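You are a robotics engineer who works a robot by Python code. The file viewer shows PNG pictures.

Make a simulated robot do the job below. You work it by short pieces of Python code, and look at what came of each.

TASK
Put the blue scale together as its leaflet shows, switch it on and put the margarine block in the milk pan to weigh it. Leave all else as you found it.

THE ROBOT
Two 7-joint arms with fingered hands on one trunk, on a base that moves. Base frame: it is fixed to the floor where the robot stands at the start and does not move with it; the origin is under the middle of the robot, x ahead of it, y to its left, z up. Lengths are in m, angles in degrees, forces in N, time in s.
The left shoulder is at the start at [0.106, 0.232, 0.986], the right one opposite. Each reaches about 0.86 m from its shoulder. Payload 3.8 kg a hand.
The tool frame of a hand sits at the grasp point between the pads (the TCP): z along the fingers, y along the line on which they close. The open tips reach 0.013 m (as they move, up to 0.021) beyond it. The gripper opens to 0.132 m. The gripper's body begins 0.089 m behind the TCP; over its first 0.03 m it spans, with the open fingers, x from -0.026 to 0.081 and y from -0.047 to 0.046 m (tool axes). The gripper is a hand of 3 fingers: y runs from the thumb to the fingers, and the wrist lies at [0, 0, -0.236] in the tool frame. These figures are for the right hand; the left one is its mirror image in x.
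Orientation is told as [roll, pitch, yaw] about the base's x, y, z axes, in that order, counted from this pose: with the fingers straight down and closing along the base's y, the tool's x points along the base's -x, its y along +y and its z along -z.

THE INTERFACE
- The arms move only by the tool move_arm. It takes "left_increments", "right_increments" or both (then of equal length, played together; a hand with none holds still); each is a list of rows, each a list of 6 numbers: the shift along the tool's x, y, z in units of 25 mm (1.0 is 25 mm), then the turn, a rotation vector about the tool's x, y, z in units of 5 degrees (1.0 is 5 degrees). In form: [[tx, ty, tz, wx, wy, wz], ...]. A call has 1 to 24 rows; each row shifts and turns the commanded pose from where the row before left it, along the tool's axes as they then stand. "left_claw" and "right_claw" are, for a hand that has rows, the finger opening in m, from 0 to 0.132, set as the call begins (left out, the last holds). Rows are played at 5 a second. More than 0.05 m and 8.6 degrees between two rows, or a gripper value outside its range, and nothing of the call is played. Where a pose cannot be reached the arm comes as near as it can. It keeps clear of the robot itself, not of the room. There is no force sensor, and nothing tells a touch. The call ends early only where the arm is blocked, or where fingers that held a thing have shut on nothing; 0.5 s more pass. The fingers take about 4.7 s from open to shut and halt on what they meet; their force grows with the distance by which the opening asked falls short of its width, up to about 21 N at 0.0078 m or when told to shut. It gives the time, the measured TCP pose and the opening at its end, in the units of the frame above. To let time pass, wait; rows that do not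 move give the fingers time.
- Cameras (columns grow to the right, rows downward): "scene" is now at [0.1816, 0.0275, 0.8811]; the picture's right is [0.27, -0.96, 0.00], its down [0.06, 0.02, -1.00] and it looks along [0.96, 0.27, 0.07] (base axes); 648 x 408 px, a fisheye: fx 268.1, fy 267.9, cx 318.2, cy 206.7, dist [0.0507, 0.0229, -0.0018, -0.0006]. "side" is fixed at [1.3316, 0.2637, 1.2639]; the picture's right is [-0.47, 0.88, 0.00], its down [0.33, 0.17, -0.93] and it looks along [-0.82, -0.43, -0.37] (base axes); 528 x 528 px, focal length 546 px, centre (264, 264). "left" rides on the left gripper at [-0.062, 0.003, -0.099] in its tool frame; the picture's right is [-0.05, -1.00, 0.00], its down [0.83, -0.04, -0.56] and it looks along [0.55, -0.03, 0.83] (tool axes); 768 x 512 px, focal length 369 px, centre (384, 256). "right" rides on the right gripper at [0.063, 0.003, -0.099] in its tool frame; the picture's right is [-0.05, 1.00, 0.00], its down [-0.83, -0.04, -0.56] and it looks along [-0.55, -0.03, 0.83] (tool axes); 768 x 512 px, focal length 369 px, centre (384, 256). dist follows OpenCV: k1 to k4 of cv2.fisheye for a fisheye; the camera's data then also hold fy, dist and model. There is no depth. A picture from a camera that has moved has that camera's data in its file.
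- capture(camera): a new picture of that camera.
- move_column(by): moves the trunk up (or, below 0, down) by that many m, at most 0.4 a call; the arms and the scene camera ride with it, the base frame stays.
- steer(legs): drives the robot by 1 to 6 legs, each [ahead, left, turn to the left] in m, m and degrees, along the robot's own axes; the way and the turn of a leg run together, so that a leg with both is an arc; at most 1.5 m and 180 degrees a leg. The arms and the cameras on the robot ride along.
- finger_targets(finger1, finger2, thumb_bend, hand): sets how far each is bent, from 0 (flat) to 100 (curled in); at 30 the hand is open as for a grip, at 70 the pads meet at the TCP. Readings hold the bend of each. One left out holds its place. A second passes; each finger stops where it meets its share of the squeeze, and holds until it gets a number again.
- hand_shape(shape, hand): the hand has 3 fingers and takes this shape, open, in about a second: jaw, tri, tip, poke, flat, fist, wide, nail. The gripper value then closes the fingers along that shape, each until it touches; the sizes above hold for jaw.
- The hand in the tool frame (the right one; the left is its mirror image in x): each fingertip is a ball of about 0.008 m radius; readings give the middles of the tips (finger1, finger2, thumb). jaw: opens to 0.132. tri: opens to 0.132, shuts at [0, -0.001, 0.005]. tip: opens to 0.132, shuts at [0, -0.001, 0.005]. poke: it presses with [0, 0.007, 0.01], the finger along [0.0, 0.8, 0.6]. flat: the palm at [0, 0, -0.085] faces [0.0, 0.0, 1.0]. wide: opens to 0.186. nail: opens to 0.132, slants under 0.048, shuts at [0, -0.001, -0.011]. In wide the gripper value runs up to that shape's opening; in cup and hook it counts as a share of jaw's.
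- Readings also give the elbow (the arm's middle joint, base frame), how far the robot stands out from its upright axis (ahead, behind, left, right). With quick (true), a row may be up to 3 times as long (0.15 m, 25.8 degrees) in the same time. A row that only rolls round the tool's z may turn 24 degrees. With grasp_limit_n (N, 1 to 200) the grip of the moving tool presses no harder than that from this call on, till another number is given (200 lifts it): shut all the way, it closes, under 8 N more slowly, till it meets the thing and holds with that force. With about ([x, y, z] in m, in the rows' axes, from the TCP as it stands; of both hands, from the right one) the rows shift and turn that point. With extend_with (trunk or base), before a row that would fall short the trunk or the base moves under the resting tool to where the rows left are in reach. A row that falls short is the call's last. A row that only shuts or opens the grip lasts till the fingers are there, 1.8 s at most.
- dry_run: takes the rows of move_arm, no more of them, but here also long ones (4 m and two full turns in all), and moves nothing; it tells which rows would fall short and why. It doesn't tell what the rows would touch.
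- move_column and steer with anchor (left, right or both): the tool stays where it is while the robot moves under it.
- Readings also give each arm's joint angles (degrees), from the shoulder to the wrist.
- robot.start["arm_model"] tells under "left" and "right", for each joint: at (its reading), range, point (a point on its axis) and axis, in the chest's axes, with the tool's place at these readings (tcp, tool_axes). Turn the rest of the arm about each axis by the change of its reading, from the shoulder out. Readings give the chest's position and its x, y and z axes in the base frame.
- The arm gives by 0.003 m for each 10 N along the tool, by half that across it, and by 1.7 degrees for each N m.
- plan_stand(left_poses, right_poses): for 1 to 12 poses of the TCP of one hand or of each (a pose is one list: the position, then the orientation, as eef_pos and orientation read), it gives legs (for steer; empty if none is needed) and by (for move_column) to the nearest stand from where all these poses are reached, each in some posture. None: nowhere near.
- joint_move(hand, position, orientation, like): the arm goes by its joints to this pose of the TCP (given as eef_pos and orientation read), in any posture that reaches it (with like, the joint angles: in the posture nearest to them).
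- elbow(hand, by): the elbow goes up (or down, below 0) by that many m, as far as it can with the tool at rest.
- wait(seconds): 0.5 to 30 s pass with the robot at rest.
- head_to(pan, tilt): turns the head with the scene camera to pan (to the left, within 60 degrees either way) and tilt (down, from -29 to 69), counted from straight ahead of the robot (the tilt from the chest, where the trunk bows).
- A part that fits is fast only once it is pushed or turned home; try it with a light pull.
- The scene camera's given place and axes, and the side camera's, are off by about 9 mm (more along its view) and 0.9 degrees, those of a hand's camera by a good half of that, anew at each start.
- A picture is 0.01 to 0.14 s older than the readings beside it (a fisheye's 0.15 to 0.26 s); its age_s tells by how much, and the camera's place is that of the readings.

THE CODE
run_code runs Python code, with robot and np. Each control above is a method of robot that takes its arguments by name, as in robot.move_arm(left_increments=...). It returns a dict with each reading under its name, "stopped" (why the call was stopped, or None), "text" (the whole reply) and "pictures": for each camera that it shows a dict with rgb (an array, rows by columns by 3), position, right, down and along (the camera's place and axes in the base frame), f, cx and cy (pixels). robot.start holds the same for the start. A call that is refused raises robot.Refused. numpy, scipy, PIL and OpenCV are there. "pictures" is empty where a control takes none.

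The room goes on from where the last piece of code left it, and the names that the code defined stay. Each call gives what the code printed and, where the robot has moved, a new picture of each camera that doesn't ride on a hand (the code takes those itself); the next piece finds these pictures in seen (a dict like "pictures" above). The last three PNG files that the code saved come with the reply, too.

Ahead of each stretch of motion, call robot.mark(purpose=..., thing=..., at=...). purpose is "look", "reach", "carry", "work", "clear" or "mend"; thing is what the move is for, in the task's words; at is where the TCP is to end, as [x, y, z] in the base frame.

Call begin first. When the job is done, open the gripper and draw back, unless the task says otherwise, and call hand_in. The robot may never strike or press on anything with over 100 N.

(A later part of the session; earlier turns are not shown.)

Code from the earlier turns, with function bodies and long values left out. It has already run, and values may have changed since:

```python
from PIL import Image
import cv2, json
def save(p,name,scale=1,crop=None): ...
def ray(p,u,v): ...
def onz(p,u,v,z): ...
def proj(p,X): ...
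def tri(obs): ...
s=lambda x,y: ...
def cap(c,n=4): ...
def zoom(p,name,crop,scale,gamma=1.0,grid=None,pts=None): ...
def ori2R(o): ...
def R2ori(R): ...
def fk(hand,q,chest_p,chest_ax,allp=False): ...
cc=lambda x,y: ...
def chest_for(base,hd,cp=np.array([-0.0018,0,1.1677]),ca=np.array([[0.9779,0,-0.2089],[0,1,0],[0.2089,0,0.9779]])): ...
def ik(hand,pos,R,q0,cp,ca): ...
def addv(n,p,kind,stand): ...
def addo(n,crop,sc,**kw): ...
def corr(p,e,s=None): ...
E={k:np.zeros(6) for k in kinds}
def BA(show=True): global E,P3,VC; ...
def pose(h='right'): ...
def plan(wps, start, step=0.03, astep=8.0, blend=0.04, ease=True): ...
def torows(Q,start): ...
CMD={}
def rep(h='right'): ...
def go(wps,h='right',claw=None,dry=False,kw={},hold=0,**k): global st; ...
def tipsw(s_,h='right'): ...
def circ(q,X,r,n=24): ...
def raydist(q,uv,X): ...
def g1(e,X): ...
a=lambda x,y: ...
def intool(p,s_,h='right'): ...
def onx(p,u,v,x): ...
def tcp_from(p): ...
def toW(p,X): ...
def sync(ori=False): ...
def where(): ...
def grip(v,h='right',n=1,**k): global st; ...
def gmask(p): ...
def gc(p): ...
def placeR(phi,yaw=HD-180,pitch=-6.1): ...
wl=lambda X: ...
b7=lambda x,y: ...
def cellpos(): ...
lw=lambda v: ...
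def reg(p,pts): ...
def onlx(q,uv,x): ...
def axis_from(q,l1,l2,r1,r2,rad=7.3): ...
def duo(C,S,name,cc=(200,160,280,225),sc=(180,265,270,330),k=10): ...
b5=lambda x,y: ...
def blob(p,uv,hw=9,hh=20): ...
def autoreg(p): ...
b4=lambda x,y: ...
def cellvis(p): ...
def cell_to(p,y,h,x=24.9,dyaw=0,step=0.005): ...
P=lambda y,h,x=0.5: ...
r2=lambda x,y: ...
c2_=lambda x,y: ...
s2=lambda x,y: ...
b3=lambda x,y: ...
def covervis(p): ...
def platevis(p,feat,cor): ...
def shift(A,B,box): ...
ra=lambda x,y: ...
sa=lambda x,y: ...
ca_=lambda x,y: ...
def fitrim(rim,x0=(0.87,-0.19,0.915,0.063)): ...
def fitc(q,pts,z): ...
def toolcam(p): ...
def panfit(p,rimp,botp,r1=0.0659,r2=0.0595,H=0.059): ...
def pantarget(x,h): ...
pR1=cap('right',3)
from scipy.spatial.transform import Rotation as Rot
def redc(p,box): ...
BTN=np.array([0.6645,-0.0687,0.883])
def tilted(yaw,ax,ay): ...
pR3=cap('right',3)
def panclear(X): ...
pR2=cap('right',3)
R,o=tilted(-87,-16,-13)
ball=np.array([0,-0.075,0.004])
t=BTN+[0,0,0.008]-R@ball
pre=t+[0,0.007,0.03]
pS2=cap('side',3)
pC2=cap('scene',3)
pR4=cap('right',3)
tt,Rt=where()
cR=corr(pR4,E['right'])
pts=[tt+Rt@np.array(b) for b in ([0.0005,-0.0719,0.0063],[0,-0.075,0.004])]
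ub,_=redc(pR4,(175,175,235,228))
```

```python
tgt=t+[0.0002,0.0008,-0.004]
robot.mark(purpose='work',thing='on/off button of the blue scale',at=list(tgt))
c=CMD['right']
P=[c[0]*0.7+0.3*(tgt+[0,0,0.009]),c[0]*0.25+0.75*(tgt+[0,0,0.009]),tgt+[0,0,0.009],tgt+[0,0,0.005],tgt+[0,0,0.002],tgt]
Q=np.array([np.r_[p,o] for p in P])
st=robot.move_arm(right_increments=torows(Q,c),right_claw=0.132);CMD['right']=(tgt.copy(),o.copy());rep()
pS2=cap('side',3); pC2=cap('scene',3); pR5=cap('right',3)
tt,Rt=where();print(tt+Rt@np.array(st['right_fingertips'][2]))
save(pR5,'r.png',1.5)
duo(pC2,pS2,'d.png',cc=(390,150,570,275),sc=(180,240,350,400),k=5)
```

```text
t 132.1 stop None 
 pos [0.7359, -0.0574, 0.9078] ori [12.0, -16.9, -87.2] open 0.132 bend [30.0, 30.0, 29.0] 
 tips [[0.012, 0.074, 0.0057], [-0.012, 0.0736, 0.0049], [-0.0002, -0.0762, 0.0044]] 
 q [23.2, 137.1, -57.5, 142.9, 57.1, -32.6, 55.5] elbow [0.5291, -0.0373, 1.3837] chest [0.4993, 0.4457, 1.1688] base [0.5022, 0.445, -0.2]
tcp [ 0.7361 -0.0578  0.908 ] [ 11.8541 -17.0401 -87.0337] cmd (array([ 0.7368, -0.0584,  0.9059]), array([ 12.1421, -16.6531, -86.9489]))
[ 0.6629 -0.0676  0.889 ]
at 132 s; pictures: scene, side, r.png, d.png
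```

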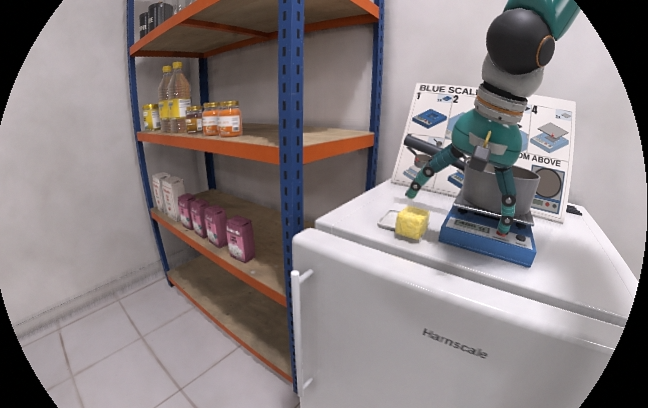

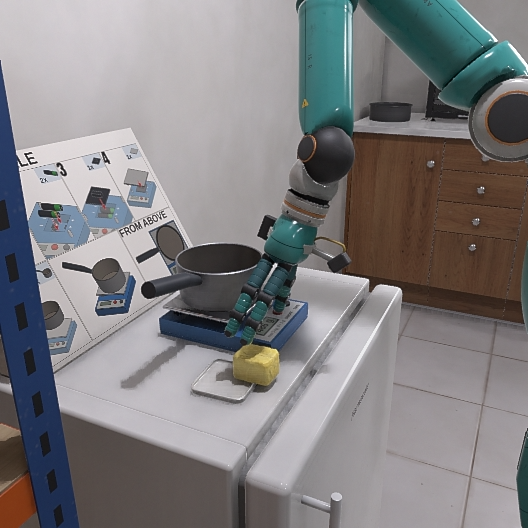

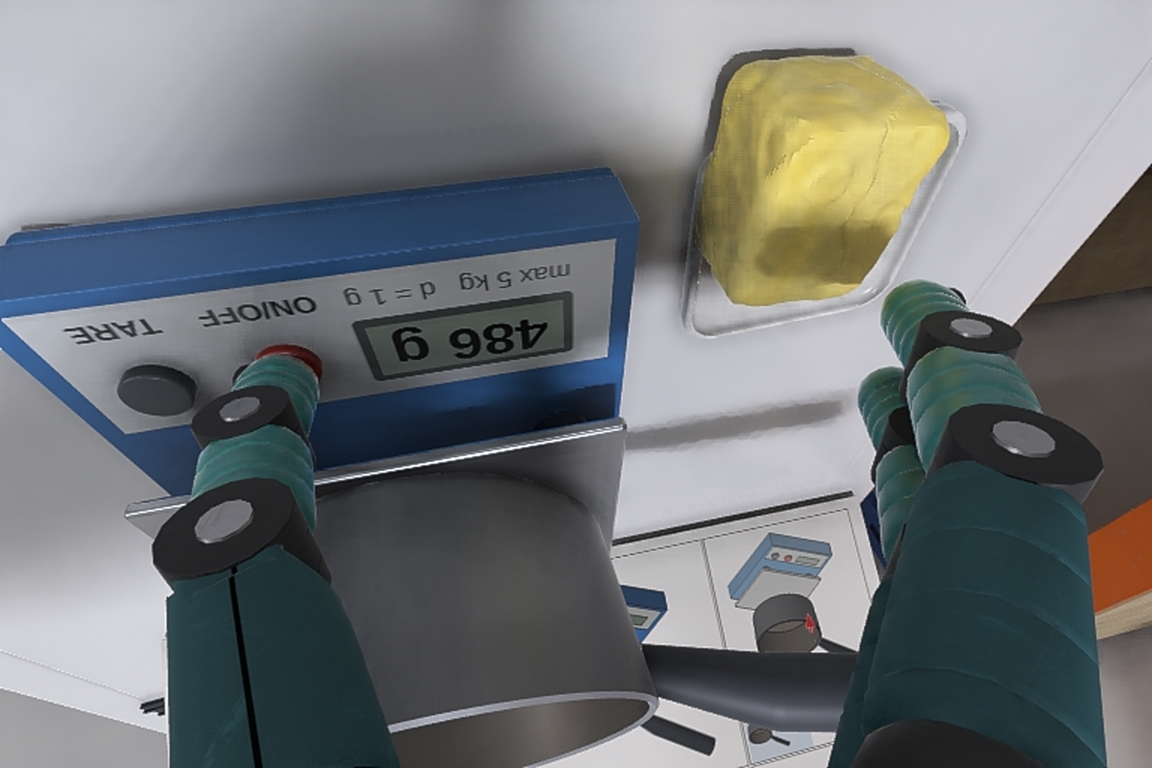

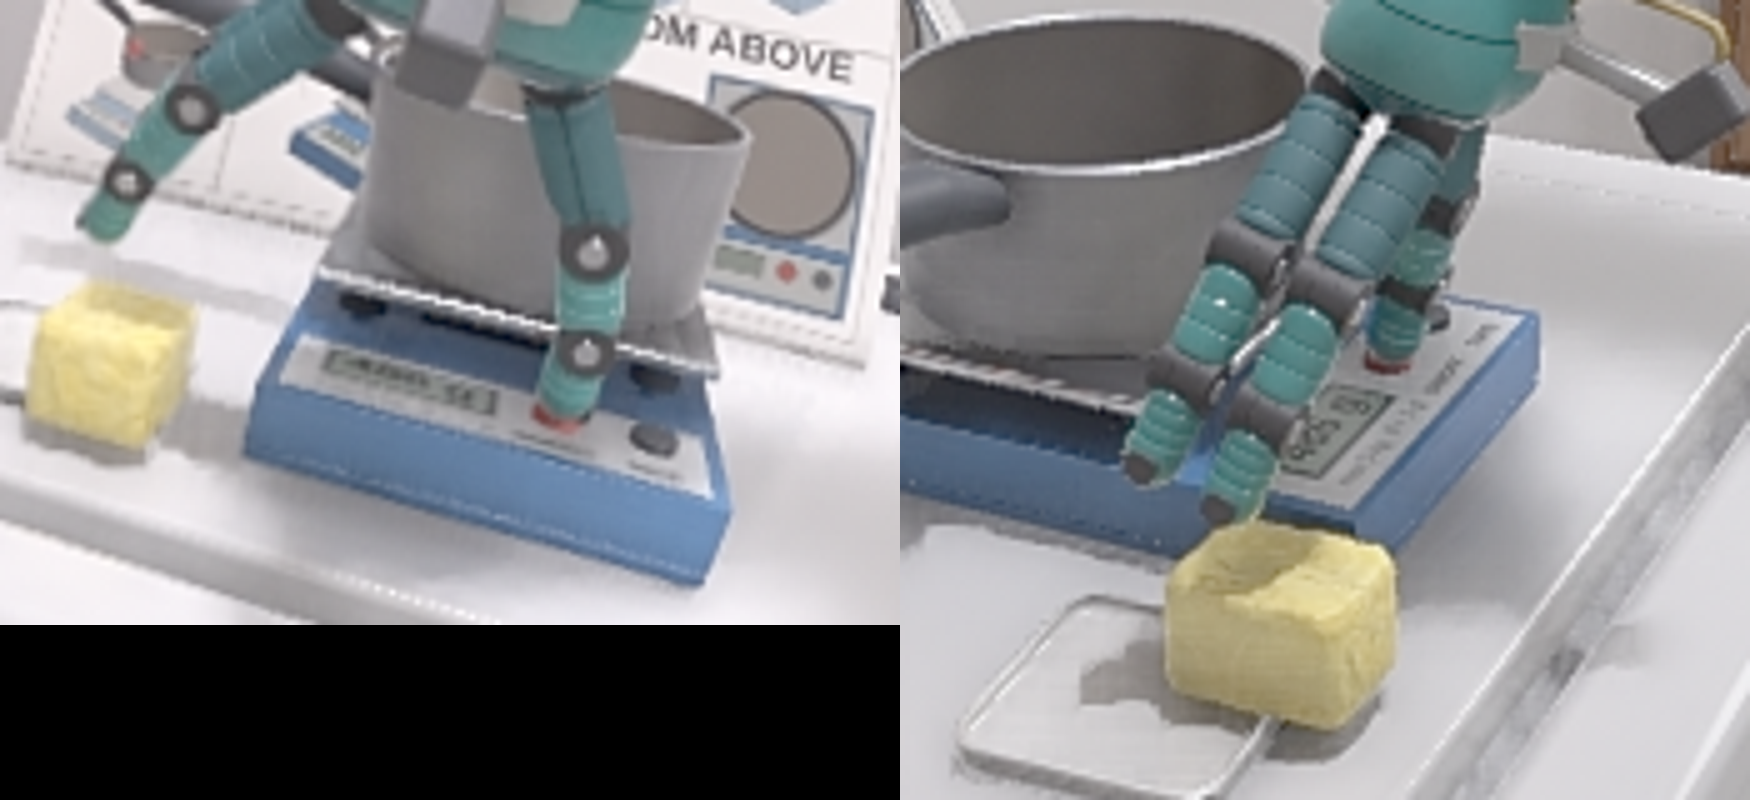

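```python
def darkc(p,box):
    a=np.asarray(p['rgb'],float)[box[1]:box[3],box[0]:box[2]].mean(2)
    w=(a<(np.percentile(a,10)+np.percentile(a,85))/2)*1.0
    yy,xx=np.mgrid[box[1]:box[3],box[0]:box[2]]
    return np.array([(w*xx).sum()/w.sum()+.5,(w*yy).sum()/w.sum()+.5])
u1=darkc(pR2,(298,160,346,200));u2=darkc(pR4,(102,193,158,233))
T1=onz(corr(pR2,E['right']),*u1,0.882);T2=onz(corr(pR4,E['right']),*u2,0.882);print(u1,u2,T1,T2)
dT=np.array([-0.0300,-0.0015,0])
tg2=tgt+dT+[0.0008,0,0]
c=CMD['right']
P=[tgt+[0,0,0.008],tgt+dT*0.15+[0,0,0.016],tgt+dT*0.55+[0,0,0.018],tg2-dT*0.08+[0,0,0.015],tg2+[0,0,0.009],tg2+[0,0,0.005],tg2+[0,0,0.002],tg2]
Q=np.array([np.r_[p,o] for p in P])
print(robot.dry_run(right_increments=torows(Q,c))['text'])
```

```text
[325.5505 181.4788] [133.7063 213.6565] [ 0.6361 -0.0699  0.882 ] [ 0.6345 -0.0705  0.882 ]
right hand would fall short: row 3, 4 (row 3: joint 2, 4 at its end (1 is at the shoulder); short by 0.006 m and 0.0 degrees; another posture of the arm reaches the last pose; with extend_with the robot looks for a place from which the rows are in reach)
right fingertips at the last pose, as now bent (base frame): [[0.78, -0.042, 0.913], [0.781, -0.065, 0.92], [0.635, -0.07, 0.887]]
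at 132 s; pictures: scene, side
```

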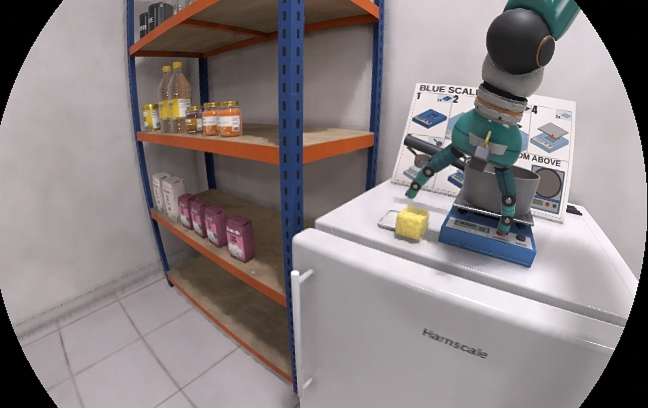

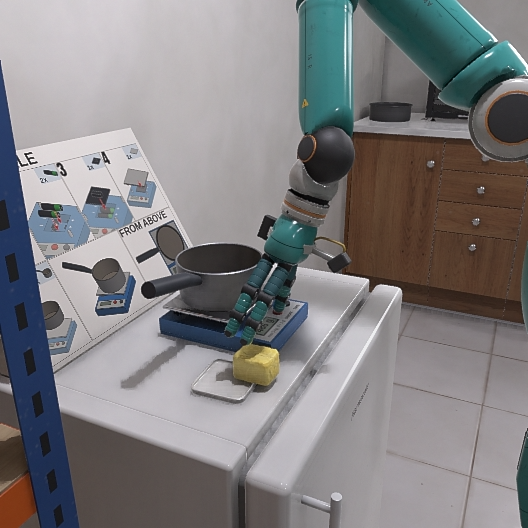

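```python
R2,o2=tilted(-87,-9,-12)
TB=np.array([0.6355,-0.0695,0.887])   # thumb ball centre at the end of the press
B0=tgt+R@ball
def thumbpose(B,f):
    oo=o*(1-f)+o2*f;return np.r_[B-ori2R(oo)@ball,oo]
Qa=np.array([thumbpose(B0+[0,0,0.008],0.05),thumbpose(B0*0.85+TB*0.15+[0,0,0.016],0.3),thumbpose(B0*0.45+TB*0.55+[0,0,0.018],0.65),thumbpose(B0*0.1+TB*0.9+[0,0,0.015],0.92),thumbpose(TB+[0,0,0.011],1)])
Qb=np.array([thumbpose(TB+[0,0,dz],1) for dz in(0.006,0.002,0)])
d=robot.dry_run(right_increments=torows(np.r_[Qa,Qb],c));print(d['text'])
if 'every row is in reach' in d['text']:
    robot.mark(purpose='reach',thing='tare button of the blue scale',at=list(Qa[-1][:3]))
    st=robot.move_arm(right_increments=torows(Qa,c));CMD['right']=(Qa[-1][:3].copy(),Qa[-1][3:].copy());rep()
    pS2=cap('side',3); pC2=cap('scene',3); pR6=cap('right',3)
    tt,Rt=where();print(tt+Rt@np.array(st['right_fingertips'][2]))
    save(pR6,'r.png',1.5)
    duo(pC2,pS2,'d.png',cc=(390,150,570,275),sc=(180,240,350,400),k=5)
```

```text
every row is in reach
right fingertips at the last pose, as now bent (base frame): [[0.781, -0.046, 0.914], [0.782, -0.069, 0.918], [0.635, -0.07, 0.887]]
t 133.4 stop None 
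 pos [0.7071, -0.0622, 0.9156] ori [11.5, -9.9, -87.1] open 0.132 bend [30.0, 30.0, 29.0] 
 tips [[0.012, 0.074, 0.0057], [-0.012, 0.0736, 0.0049], [0.0001, -0.0748, 0.0034]] 
 q [22.4, 144.8, -65.2, 141.1, 74.4, -16.6, 35.9] elbow [0.5221, -0.0038, 1.4091] chest [0.4996, 0.4453, 1.1686] base [0.5022, 0.445, -0.2]
tcp [ 0.7078 -0.0617  0.9166] [ 11.5434  -9.9646 -87.1394] cmd (array([ 0.7079, -0.0626,  0.9166]), array([ 11.5186,  -9.6115, -87.0238]))
[ 0.6354 -0.0684  0.8985]
at 133 s; pictures: scene, side, r.png, d.png
```

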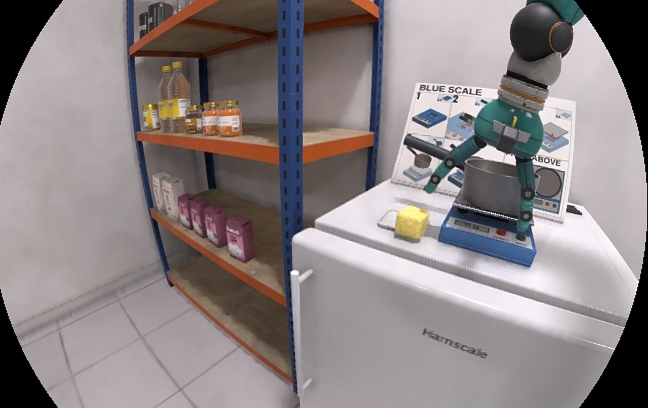

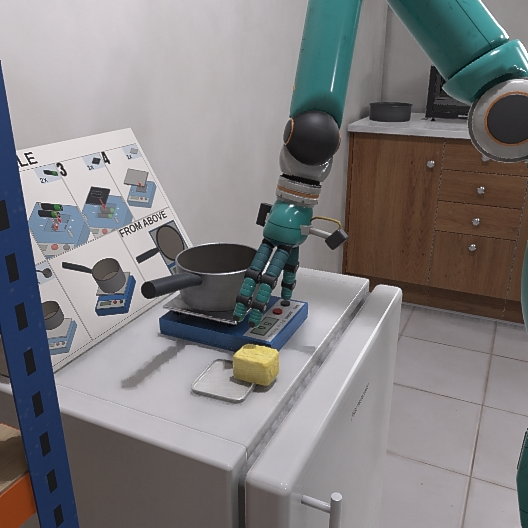

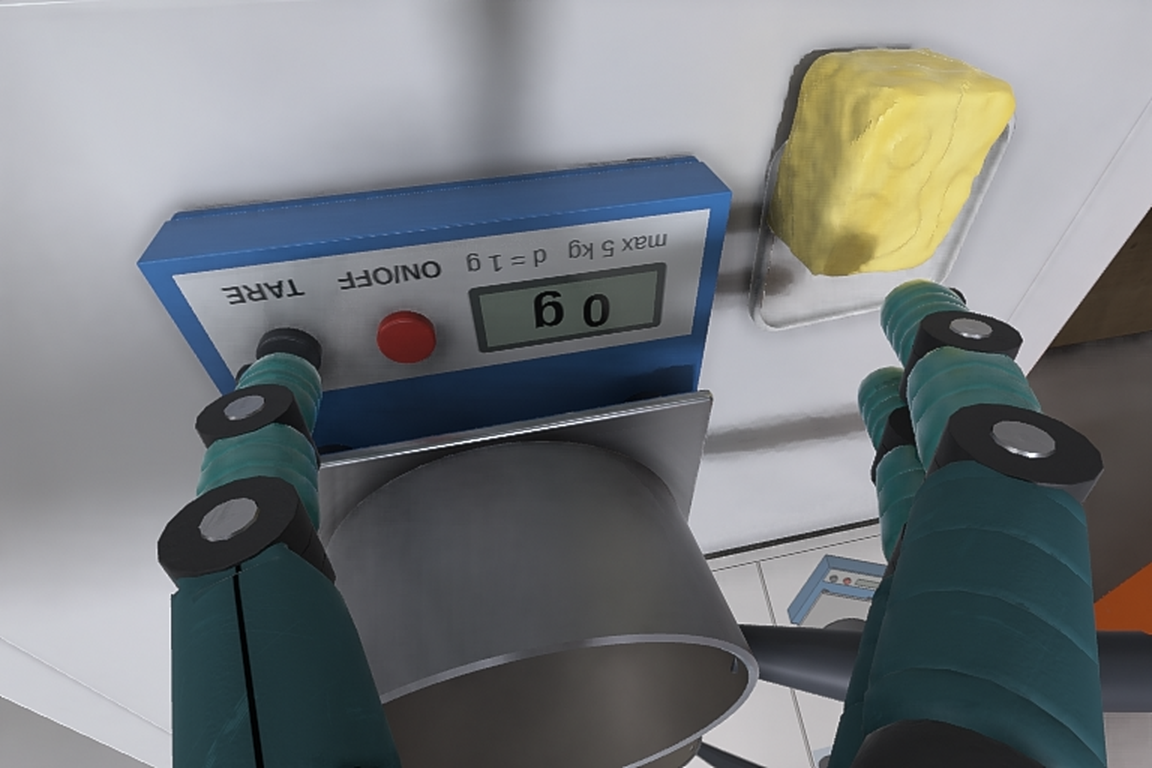

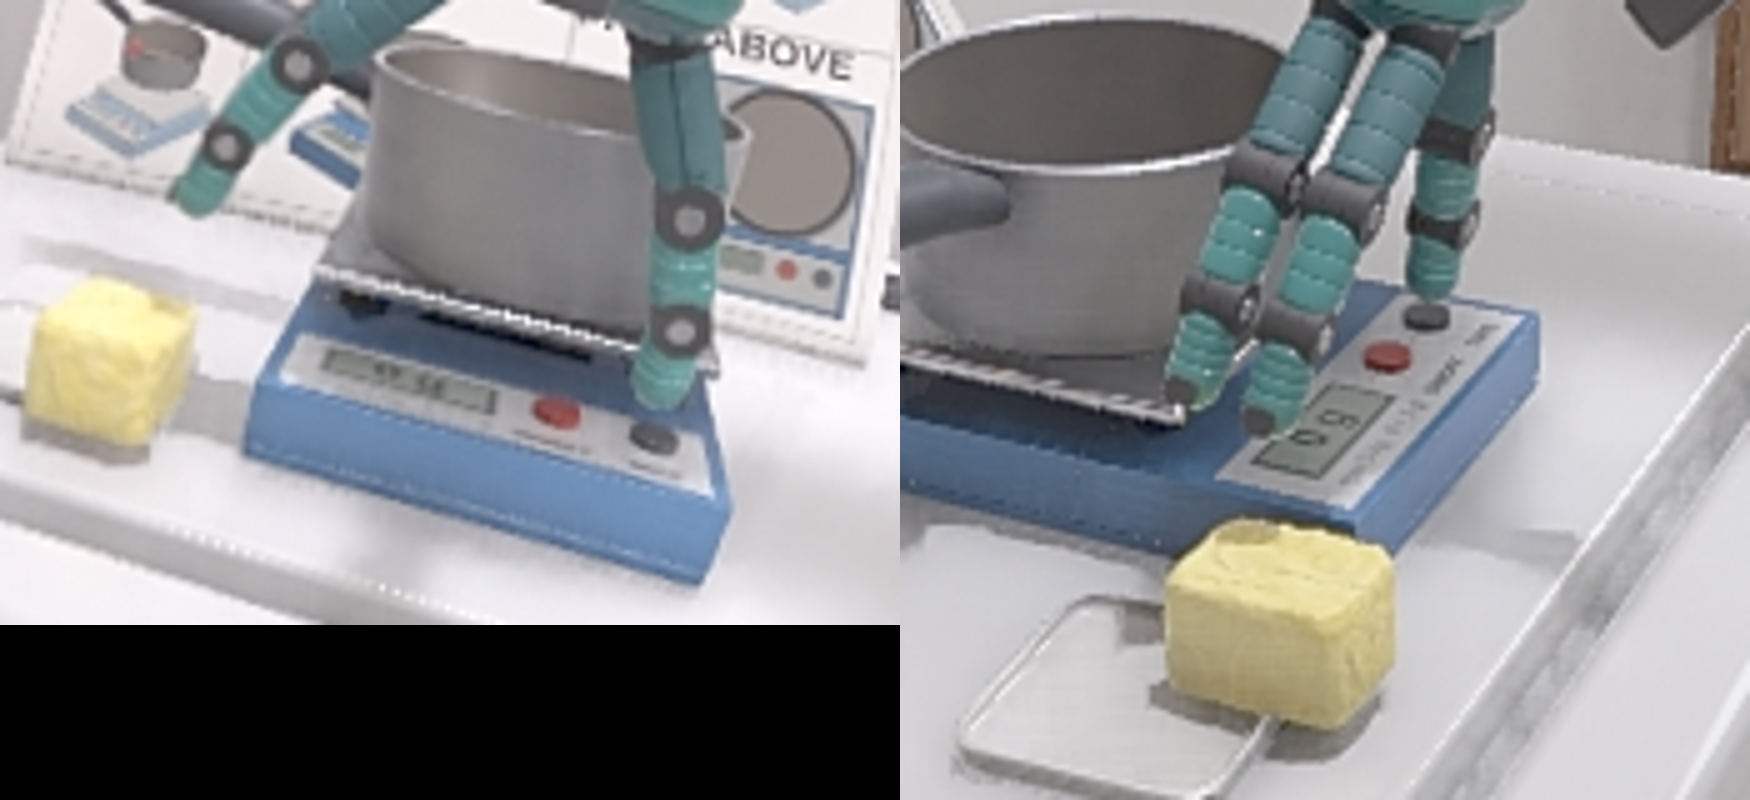

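```python
def ymask(p,box):
    a=np.asarray(p['rgb'],float);m=((a[...,0]+a[...,1])/2-a[...,2])>0.22*(a[...,0]+a[...,1])/2
    m&=a[...,1]>0.75*a[...,0]
    mm=np.zeros_like(m);mm[box[1]:box[3],box[0]:box[2]]=m[box[1]:box[3],box[0]:box[2]]
    n,l,s_,_=cv2.connectedComponentsWithStats(mm.astype(np.uint8));k=1+np.argmax(s_[1:,4])
    from scipy.ndimage import binary_fill_holes
    return binary_fill_holes(l==k)
def projN(p,X):
    d=X-p['position'];x,y,z=d@p['right'],d@p['down'],d@p['along']
    if p.get('model')=='fisheye':
        r=np.hypot(x,y);t_=np.arctan2(r,z);k=p['dist'];td=t_*(1+k[0]*t_**2+k[1]*t_**4+k[2]*t_**6+k[3]*t_**8)
        return np.c_[p['cx']+p['f']*td*x/r,p['cy']+p['fy']*td*y/r]
    return np.c_[p['cx']+p['f']*x/z,p['cy']+p['f']*y/z]
views=[(corr(pR4,E['right']),ymask(pR4,(420,0,600,190))),(corr(pR5,E['right']),ymask(pR5,(450,20,650,215))),(corr(pR6,E['right']),ymask(pR6,(500,20,690,186))),(VC['S'],ymask(pS2,(225,335,290,395))),(corr(pC2,E['scene']),ymask(pC2,(388,200,440,248)))]
g=np.mgrid[0.765:0.835:0.001,-0.075:0.015:0.001,0.848:0.905:0.001].reshape(3,-1).T
ins=np.ones(len(g),bool)
for p,m in views:
    u=np.floor(projN(p,g)).astype(int);ok=(u[:,0]>=0)&(u[:,0]<m.shape[1])&(u[:,1]>=0)&(u[:,1]<m.shape[0])
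    v=np.zeros(len(g),bool);v[ok]=m[u[ok,1],u[ok,0]];ins&=v
H=g[ins];print(H.min(0),H.max(0),H.mean(0))
for z in np.arange(0.856,0.896,0.004):
    s=H[np.abs(H[:,2]-z)<0.0005]
    if len(s)>5:
        r=cv2.minAreaRect((s[:,:2]*1000).astype(np.float32));print(round(z,3),np.round(r[0],1),np.round(r[1],1),round(r[2],1),s.min(0)[:2],s.max(0)[:2])
V=ins.reshape(np.mgrid[0.765:0.835:0.001,-0.075:0.015:0.001,0.848:0.905:0.001].shape[1:])
ims=[V.sum(2),V.sum(1),V.sum(0)]
W=np.zeros((95,230));x0=0
for a in ims: W[:a.shape[0],x0:x0+a.shape[1]]=a/a.max()*255;x0+=a.shape[1]+5
Image.fromarray(W.astype(np.uint8)).resize((230*6,95*6),Image.NEAREST).save('h.png')
zoom(pS2,'s.png',(180,330,300,410),10,0.9)
```

```text
[ 0.771 -0.071  0.848] [ 0.832 -0.003  0.905] [ 0.7995 -0.0341  0.8731]
0.856 [800.5 -39.5] [39. 59.] 0.0 [ 0.781 -0.069] [ 0.82 -0.01]
0.86 [802.3 -38.6] [46.3 64.2] 3.2 [ 0.778 -0.071] [ 0.825 -0.007]
0.864 [801.4 -36. ] [50.9 65. ] 17.1 [ 0.777 -0.071] [ 0.829 -0.007]
0.868 [801.  -35.1] [51.3 64.2] 20.0 [ 0.775 -0.07 ] [ 0.831 -0.005]
0.872 [800.7 -34.6] [51.5 62.9] 18.4 [ 0.774 -0.068] [ 0.832 -0.005]
0.876 [800.8 -34.1] [50.2 62.8] 17.4 [ 0.772 -0.067] [ 0.829 -0.004]
0.88 [800.6 -33.3] [49.  61.8] 17.4 [ 0.771 -0.064] [ 0.825 -0.003]
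0.884 [797. -32.] [58. 50.] 90.0 [ 0.772 -0.061] [ 0.822 -0.003]
0.888 [796.5 -30.5] [55. 45.] 90.0 [ 0.774 -0.058] [ 0.819 -0.003]
0.892 [796. -28.] [50. 38.] 90.0 [ 0.777 -0.053] [ 0.815 -0.003]
0.896 [796.8 -23. ] [39.9 27.7] 87.5 [ 0.783 -0.043] [ 0.811 -0.003]
at 133 s; pictures: h.png, s.png
```

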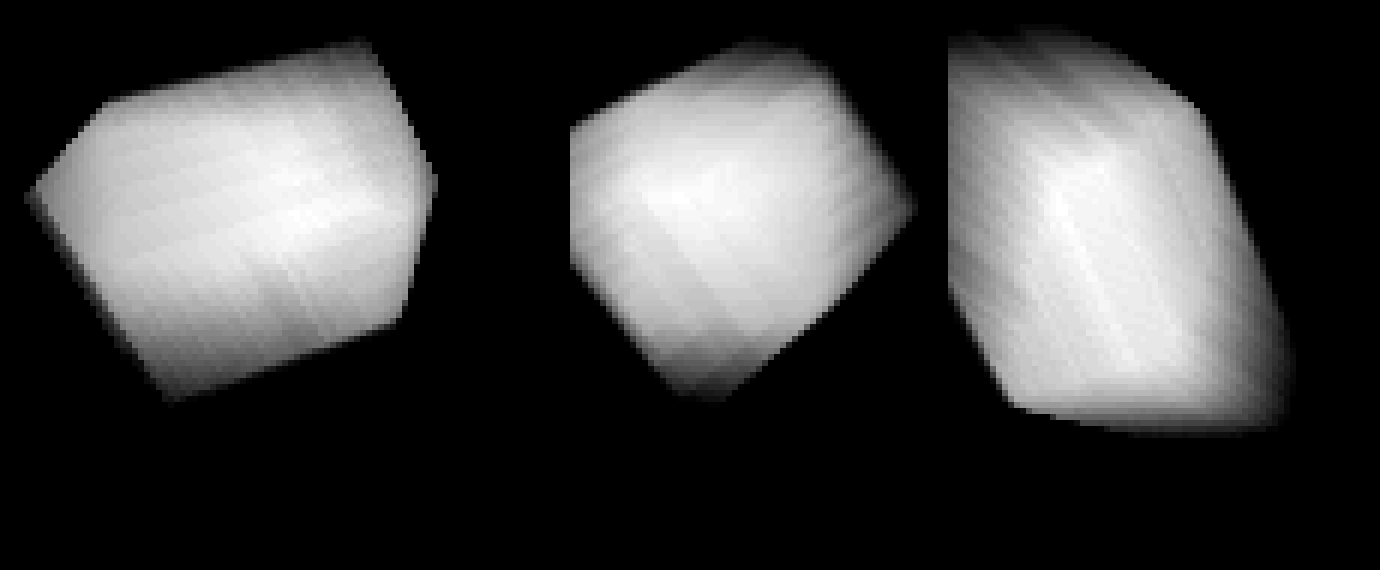

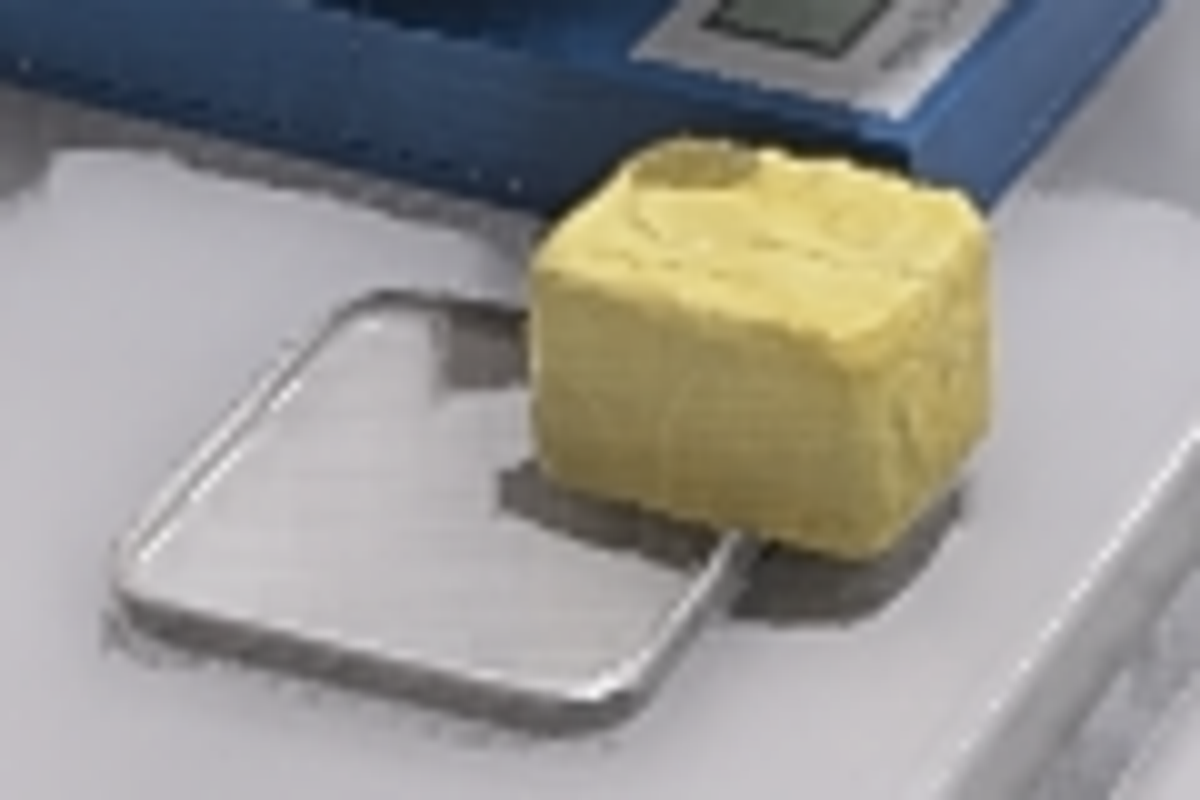

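```python
from scipy.optimize import least_squares
ang=np.linspace(0,2*np.pi,48,endpoint=False);DD=np.c_[np.cos(ang),np.sin(ang)]
sup=[]
for p,m in views:
    yy,xx=np.nonzero(m);sup.append((np.c_[xx+.5,yy+.5]@DD.T).max(0)+0.3)
rs=np.random.RandomState(0);sph=rs.randn(200,3);sph/=np.linalg.norm(sph,axis=1)[:,None]
S8=np.array([[a,b,c_] for a in(-1,1) for b in(-1,1) for c_ in(-1,1)])
def boxpts(x):
    L=(S8*(x[3:6]/2-x[8]))[:,None]+sph[None]*x[8]
    return x[:3]+L.reshape(-1,3)@Rot.from_euler('xz',x[6:8]).as_matrix().T
def res(x):
    X=boxpts(x)
    return np.concatenate([((projN(p,X)@DD.T).max(0)-s)*np.linalg.norm(x[:3]-p['position'])/p['f']*1000 for (p,m),s in zip(views,sup)])
f=least_squares(res,[0.799,-0.032,0.874,0.038,0.05,0.036,0,0,0.004],x_scale=[1e-3]*6+[.02,.02,1e-3],loss='soft_l1')
print(f.x[:6],np.degrees(f.x[6:8]),f.x[8],np.sqrt(np.mean(f.fun**2)))
MG=f.x
# pan rim from the hand pictures taken over it
def rimfit(p,pts,z):
    X=np.array([onz(corr(p,E['right']),u,v,z) for u,v in pts])[:,:2]
    A=np.c_[2*X,np.ones(len(X))];s=np.linalg.lstsq(A,(X**2).sum(1),rcond=None)[0];return s[:2],np.sqrt(s[2]+s[:2]@s[:2])
print(rimfit(pR3,[(388,51),(249,185),(525,185),(275,262),(300,78),(470,72)],0.961))
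th=np.linspace(0,2*np.pi,40)
for nm,p in(('a.png',pR3),('b.png',pR1)):
    cc_=corr(p,E['right'])
    zoom(p,nm,(150,20,620,420),2.2,0.8,pts=[proj(cc_,[0.688+0.066*np.cos(a),-0.1565+0.066*np.sin(a),0.961]) for a in th])
```

```text
[ 0.799  -0.033   0.8728  0.0408  0.0515  0.0376] [2.8182 0.8771] 0.006226490334708563 0.7226296790504559
(array([ 0.6867, -0.1576]), np.float64(0.06719858158035918))
at 133 s; pictures: a.png, b.png
```

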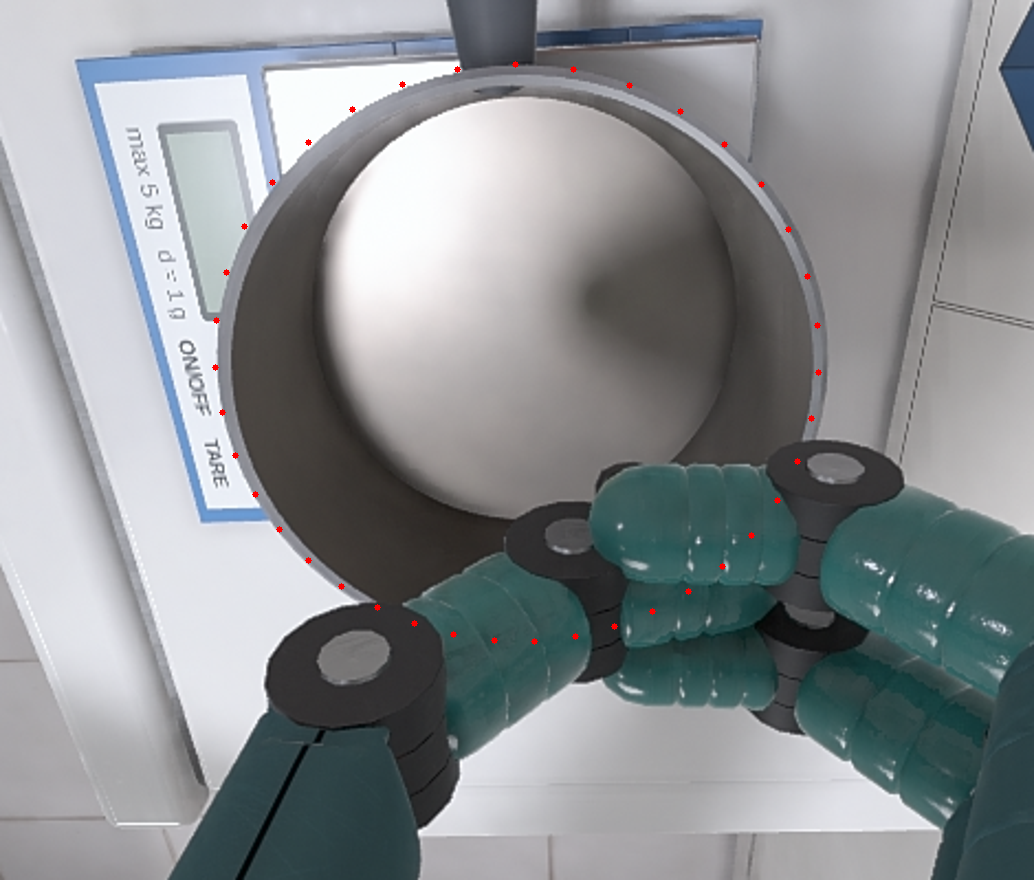

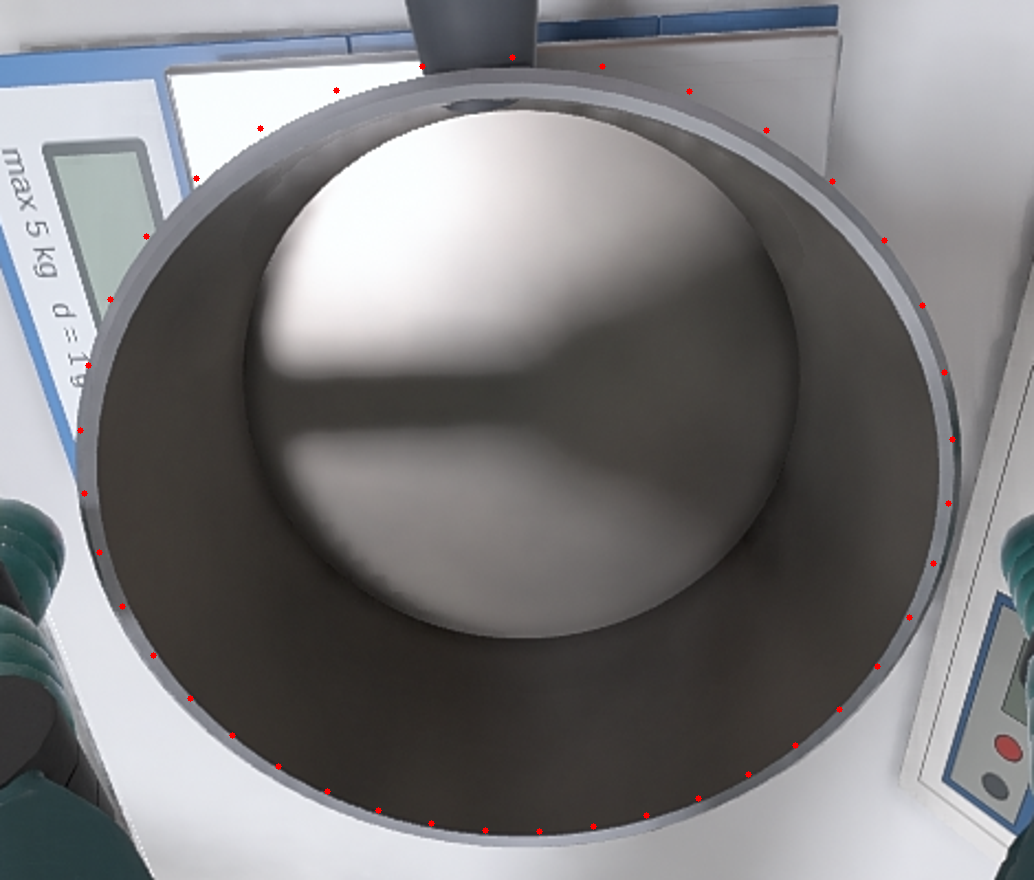

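```python
print(onz(corr(pR6,E['right']),731/1.5,193/1.5,0.880),onz(corr(pR5,E['right']),639/1.5,219/1.5,0.880),onz(corr(pR4,E['right']),403,116,0.880))
print('platform corner',onz(corr(pR6,E['right']),711/1.5,397/1.5,0.8972))
og=np.array([0,0,-89.])
c=CMD['right']
W1=[(c[0]+[0.008,0.002,0.018],c[1]*0.75+og*0.25),(np.array([0.80,-0.033,0.94]),og),(np.array([0.80,-0.033,0.918]),og)]
for q in plan(W1,c,step=0.015,astep=4,blend=0.02): print(q)
go(W1+[([0.80,-0.033,0.89],og)],dry=True,step=0.015,astep=4,blend=0.02)
go(W1+[([0.80,-0.033,0.89],og),([0.79,-0.04,1.02],og),([0.686,-0.157,1.02],og),([0.686,-0.157,0.935],og)],dry=True)
```

```text
[ 0.7529 -0.0346  0.88  ] [ 0.7528 -0.0332  0.88  ] [ 0.7532 -0.034   0.88  ]
platform corner [ 0.7524 -0.0928  0.8972]
[  0.7107  -0.0619   0.9228  10.5322  -8.7884 -87.193 ]
[  0.7192  -0.0594   0.9325   8.5813  -7.1606 -87.5277]
[  0.7317  -0.0554   0.9356   7.024   -5.8611 -87.7949]
[  0.7446  -0.0512   0.9365   5.6938  -4.7511 -88.0231]
[  0.7575  -0.047    0.9373   4.3717  -3.6479 -88.25  ]
[  0.7703  -0.0427   0.9381   3.0497  -2.5448 -88.4768]
[  0.7832  -0.0385   0.9389   1.7274  -1.4414 -88.7036]
[  0.7958  -0.0344   0.9366   0.4363  -0.364  -88.9252]
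[  0.8     -0.033    0.9248   0.       0.     -89.    ]
[  0.8    -0.033   0.918   0.      0.    -89.   ]
12 rows
every row is in reach
right fingertips at the last pose, as now bent (base frame): [[0.874, -0.02, 0.886], [0.874, -0.044, 0.886], [0.725, -0.034, 0.886]]
17 rows
every row is in reach
right fingertips at the last pose, as now bent (base frame): [[0.76, -0.144, 0.93], [0.76, -0.168, 0.93], [0.611, -0.158, 0.931]]
at 133 s; pictures: scene, side
```

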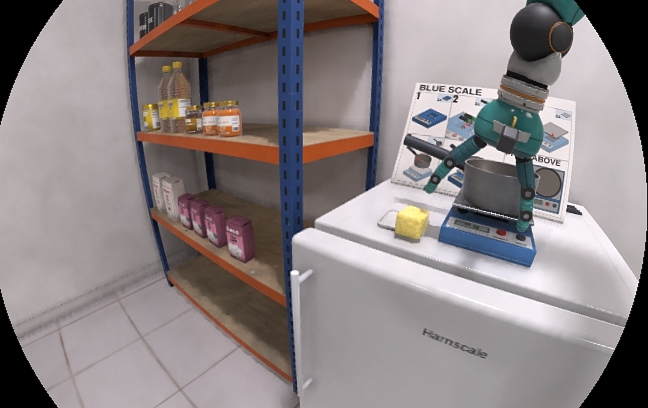

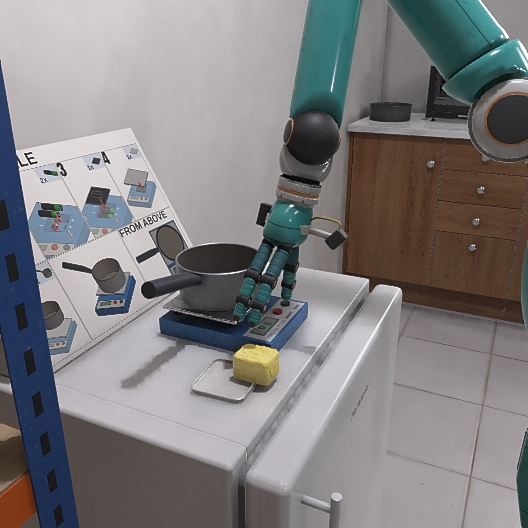

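```python
robot.mark(purpose='reach',thing='margarine block',at=[0.80,-0.033,0.891])
go(W1,claw=0.054,step=0.0125,astep=4,blend=0.02)
pS2=cap('side',3); pC2=cap('scene',3); pR7=cap('right',3)
tt,Rt=where();print([tt+Rt@np.array(x) for x in st['right_fingertips']])
cR=corr(pR7,E['right'])
zoom(pR7,'r.png',(0,0,768,512),1.6,0.9,pts=projN(cR,boxpts(MG))[cv2.convexHull(projN(cR,boxpts(MG)).astype(np.float32),returnPoints=False).ravel()])
duo(pC2,pS2,'d.png',cc=(360,130,540,275),sc=(180,240,350,410),k=5)
```

```text
t 136.0 stop None 
 pos [0.8004, -0.0323, 0.919] ori [0.3, 0.0, -89.1] open 0.0537 bend [54.0, 54.0, 54.0] 
 tips [[0.0121, 0.0352, 0.0054], [-0.0125, 0.0347, 0.0044], [0.0, -0.0357, 0.0035]] 
 q [20.9, 122.4, -36.2, 120.1, 109.2, -53.4, 16.1] elbow [0.5578, -0.078, 1.3239] chest [0.4991, 0.4454, 1.169] base [0.5022, 0.445, -0.2]
tcp [ 0.8016 -0.0338  0.9185] [  0.2891  -0.1631 -89.0194] cmd (array([ 0.8  , -0.033,  0.918]), array([  0.,   0., -89.]))
[array([ 0.8366, -0.0211,  0.9132]), array([ 0.8365, -0.0457,  0.9143]), array([ 0.7659, -0.0344,  0.9148])]
at 136 s; pictures: scene, side, r.png, d.png
```

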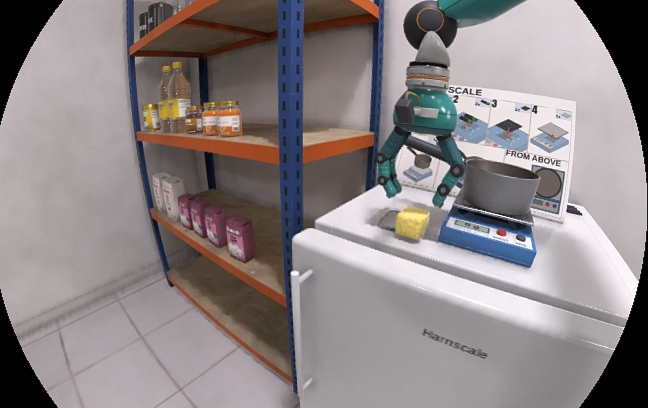

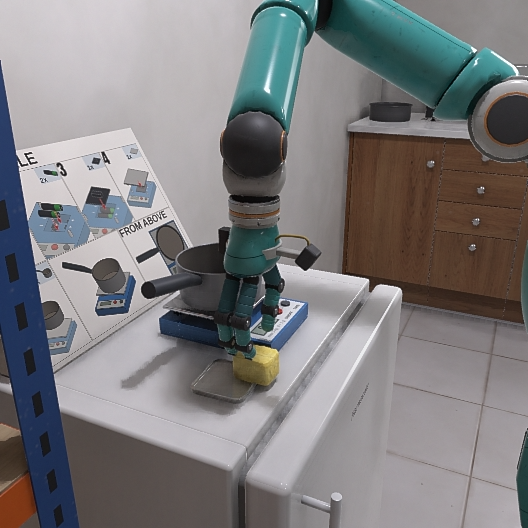

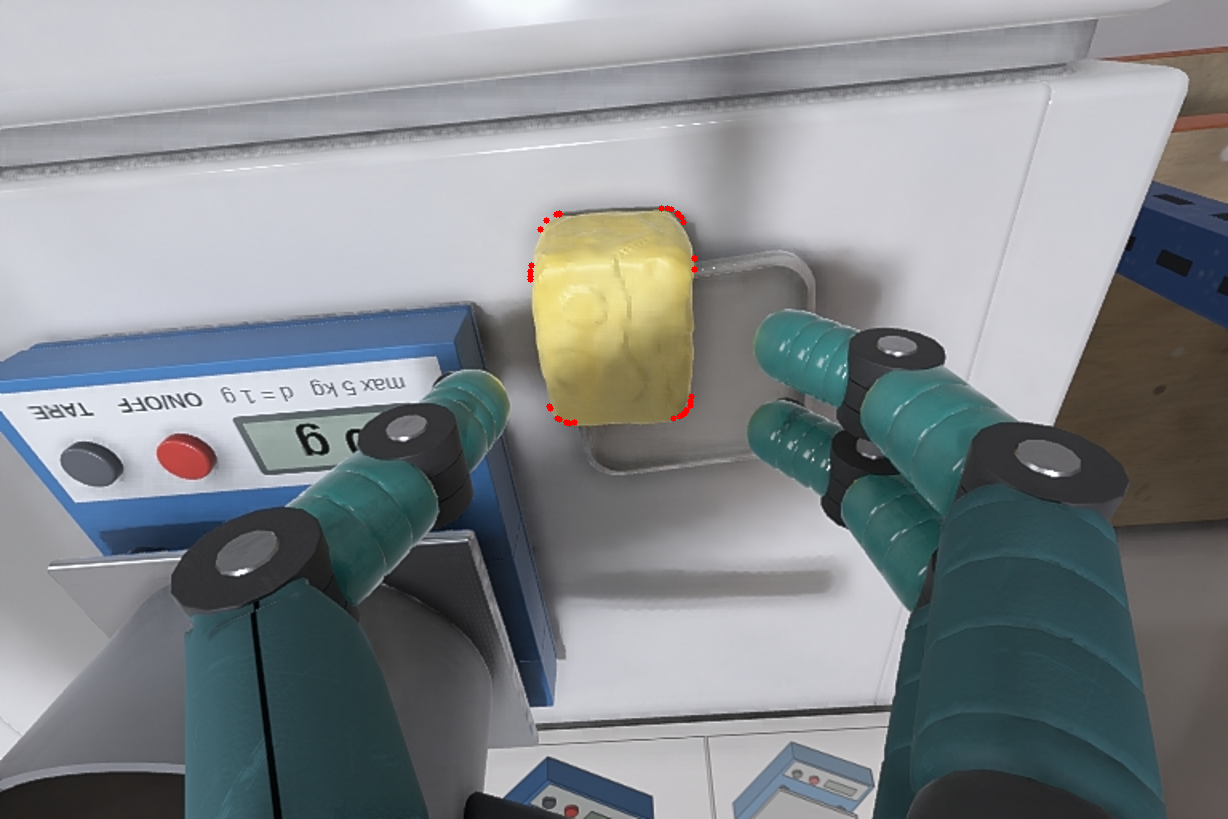

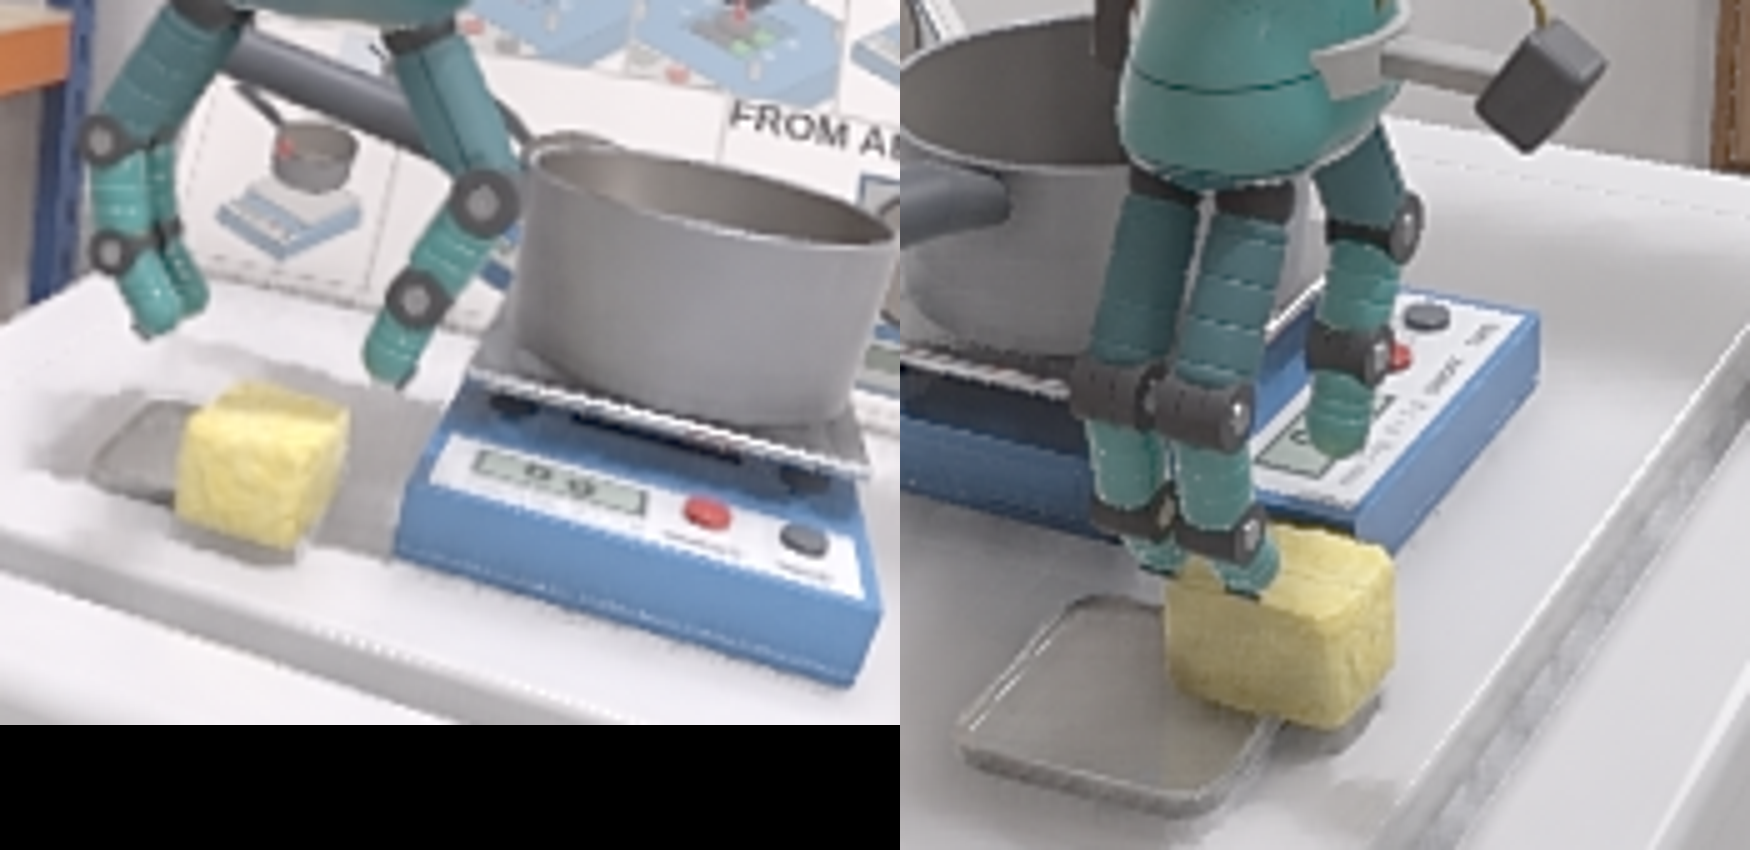

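```python
cC=corr(pC2,E['scene']);cS=VC['S']
obs={'f1 PIP':[(1047/1.6,457/1.6),(360+99/5,130+141/5),(180+(1238-900)/5,240+413/5)],
'f1 DIP':[(897/1.6,345/1.6),(360+106/5,130+256/5),(180+(1251-900)/5,240+535/5)],
'th PIP':[(247/1.6,553/1.6),(360+484/5,130+202/5),(180+(1406-900)/5,240+228/5)],
'th DIP':[(406/1.6,428/1.6),(360+415/5,130+299/5),(180+(1383-900)/5,240+358/5)]}
for k,(a,b,c_) in obs.items():
    X,e=tri([(cR,*a),(cS,*c_)]);X2,e2=tri([(cR,*a),(cC,*b),(cS,*c_)]);print(k,Rt.T@(X-tt),e,Rt.T@(X2-tt),e2)
# the same caps in the hand camera alone, at several openings
def intool(u,v,x):
    o_,d=ray(cR,u,v);o_=Rt.T@(o_-tt);d=Rt.T@d;return o_+d*(x-o_[0])/d[0]
for nm,pp in {'0.054':[(1047/1.6,457/1.6),(897/1.6,345/1.6),(247/1.6,553/1.6),(406/1.6,428/1.6)],'0.132':[(1023/1.5,438/1.5),(970/1.5,328/1.5),(229/1.5,518/1.5),(243/1.5,407/1.5)]}.items():
    print(nm,[np.round(intool(*p,x),4) for p,x in zip(pp,(0.0235,0.022,0.0125,0.011))])
print('f1 PIP disc',intool(1128/1.6,480/1.6,0.023),intool(972/1.6,452/1.6,0.023))
print('f1 DIP disc',intool(945/1.6,355/1.6,0.0215),intool(850/1.6,345/1.6,0.0215))
print('th PIP disc',intool(172/1.6,585/1.6,0.012),intool(320/1.6,535/1.6,0.012))
print('th DIP disc',intool(359/1.6,440/1.6,0.0105),intool(455/1.6,422/1.6,0.0105))
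```

```text
f1 PIP [ 0.0208  0.0543 -0.0482] [0.0007 0.0007] [ 0.0211  0.0546 -0.049 ] [0.0013 0.0011 0.0006]
f1 DIP [ 0.0201  0.0486 -0.0136] [0. 0.] [ 0.0205  0.0491 -0.0146] [0.0009 0.001  0.0005]
th PIP [ 0.0105 -0.0562 -0.0486] [0.0002 0.0002] [ 0.0107 -0.056  -0.0497] [0.0009 0.0016 0.0008]
th DIP [ 0.0102 -0.0423 -0.017 ] [0.0005 0.0005] [ 0.0107 -0.0416 -0.0188] [0.0001 0.0016 0.0016]
0.054 [array([ 0.0235,  0.052 , -0.0502]), array([ 0.022 ,  0.0469, -0.0169]), array([ 0.0125, -0.0545, -0.0503]), array([ 0.011 , -0.0414, -0.0191])]
0.132 [array([ 0.0235,  0.0559, -0.0525]), array([ 0.022,  0.068, -0.021]), array([ 0.0125, -0.0549, -0.0502]), array([ 0.011 , -0.0693, -0.0189])]
f1 PIP disc [ 0.023   0.0591 -0.0545] [ 0.023  0.044 -0.048]
f1 DIP disc [ 0.0215  0.0537 -0.0203] [ 0.0215  0.0395 -0.0152]
th PIP disc [ 0.012  -0.0625 -0.0551] [ 0.012  -0.0456 -0.0469]
th DIP disc [ 0.0105 -0.0495 -0.0216] [ 0.0105 -0.0328 -0.0172]
at 136 s; pictures: none, as the robot has not moved
```

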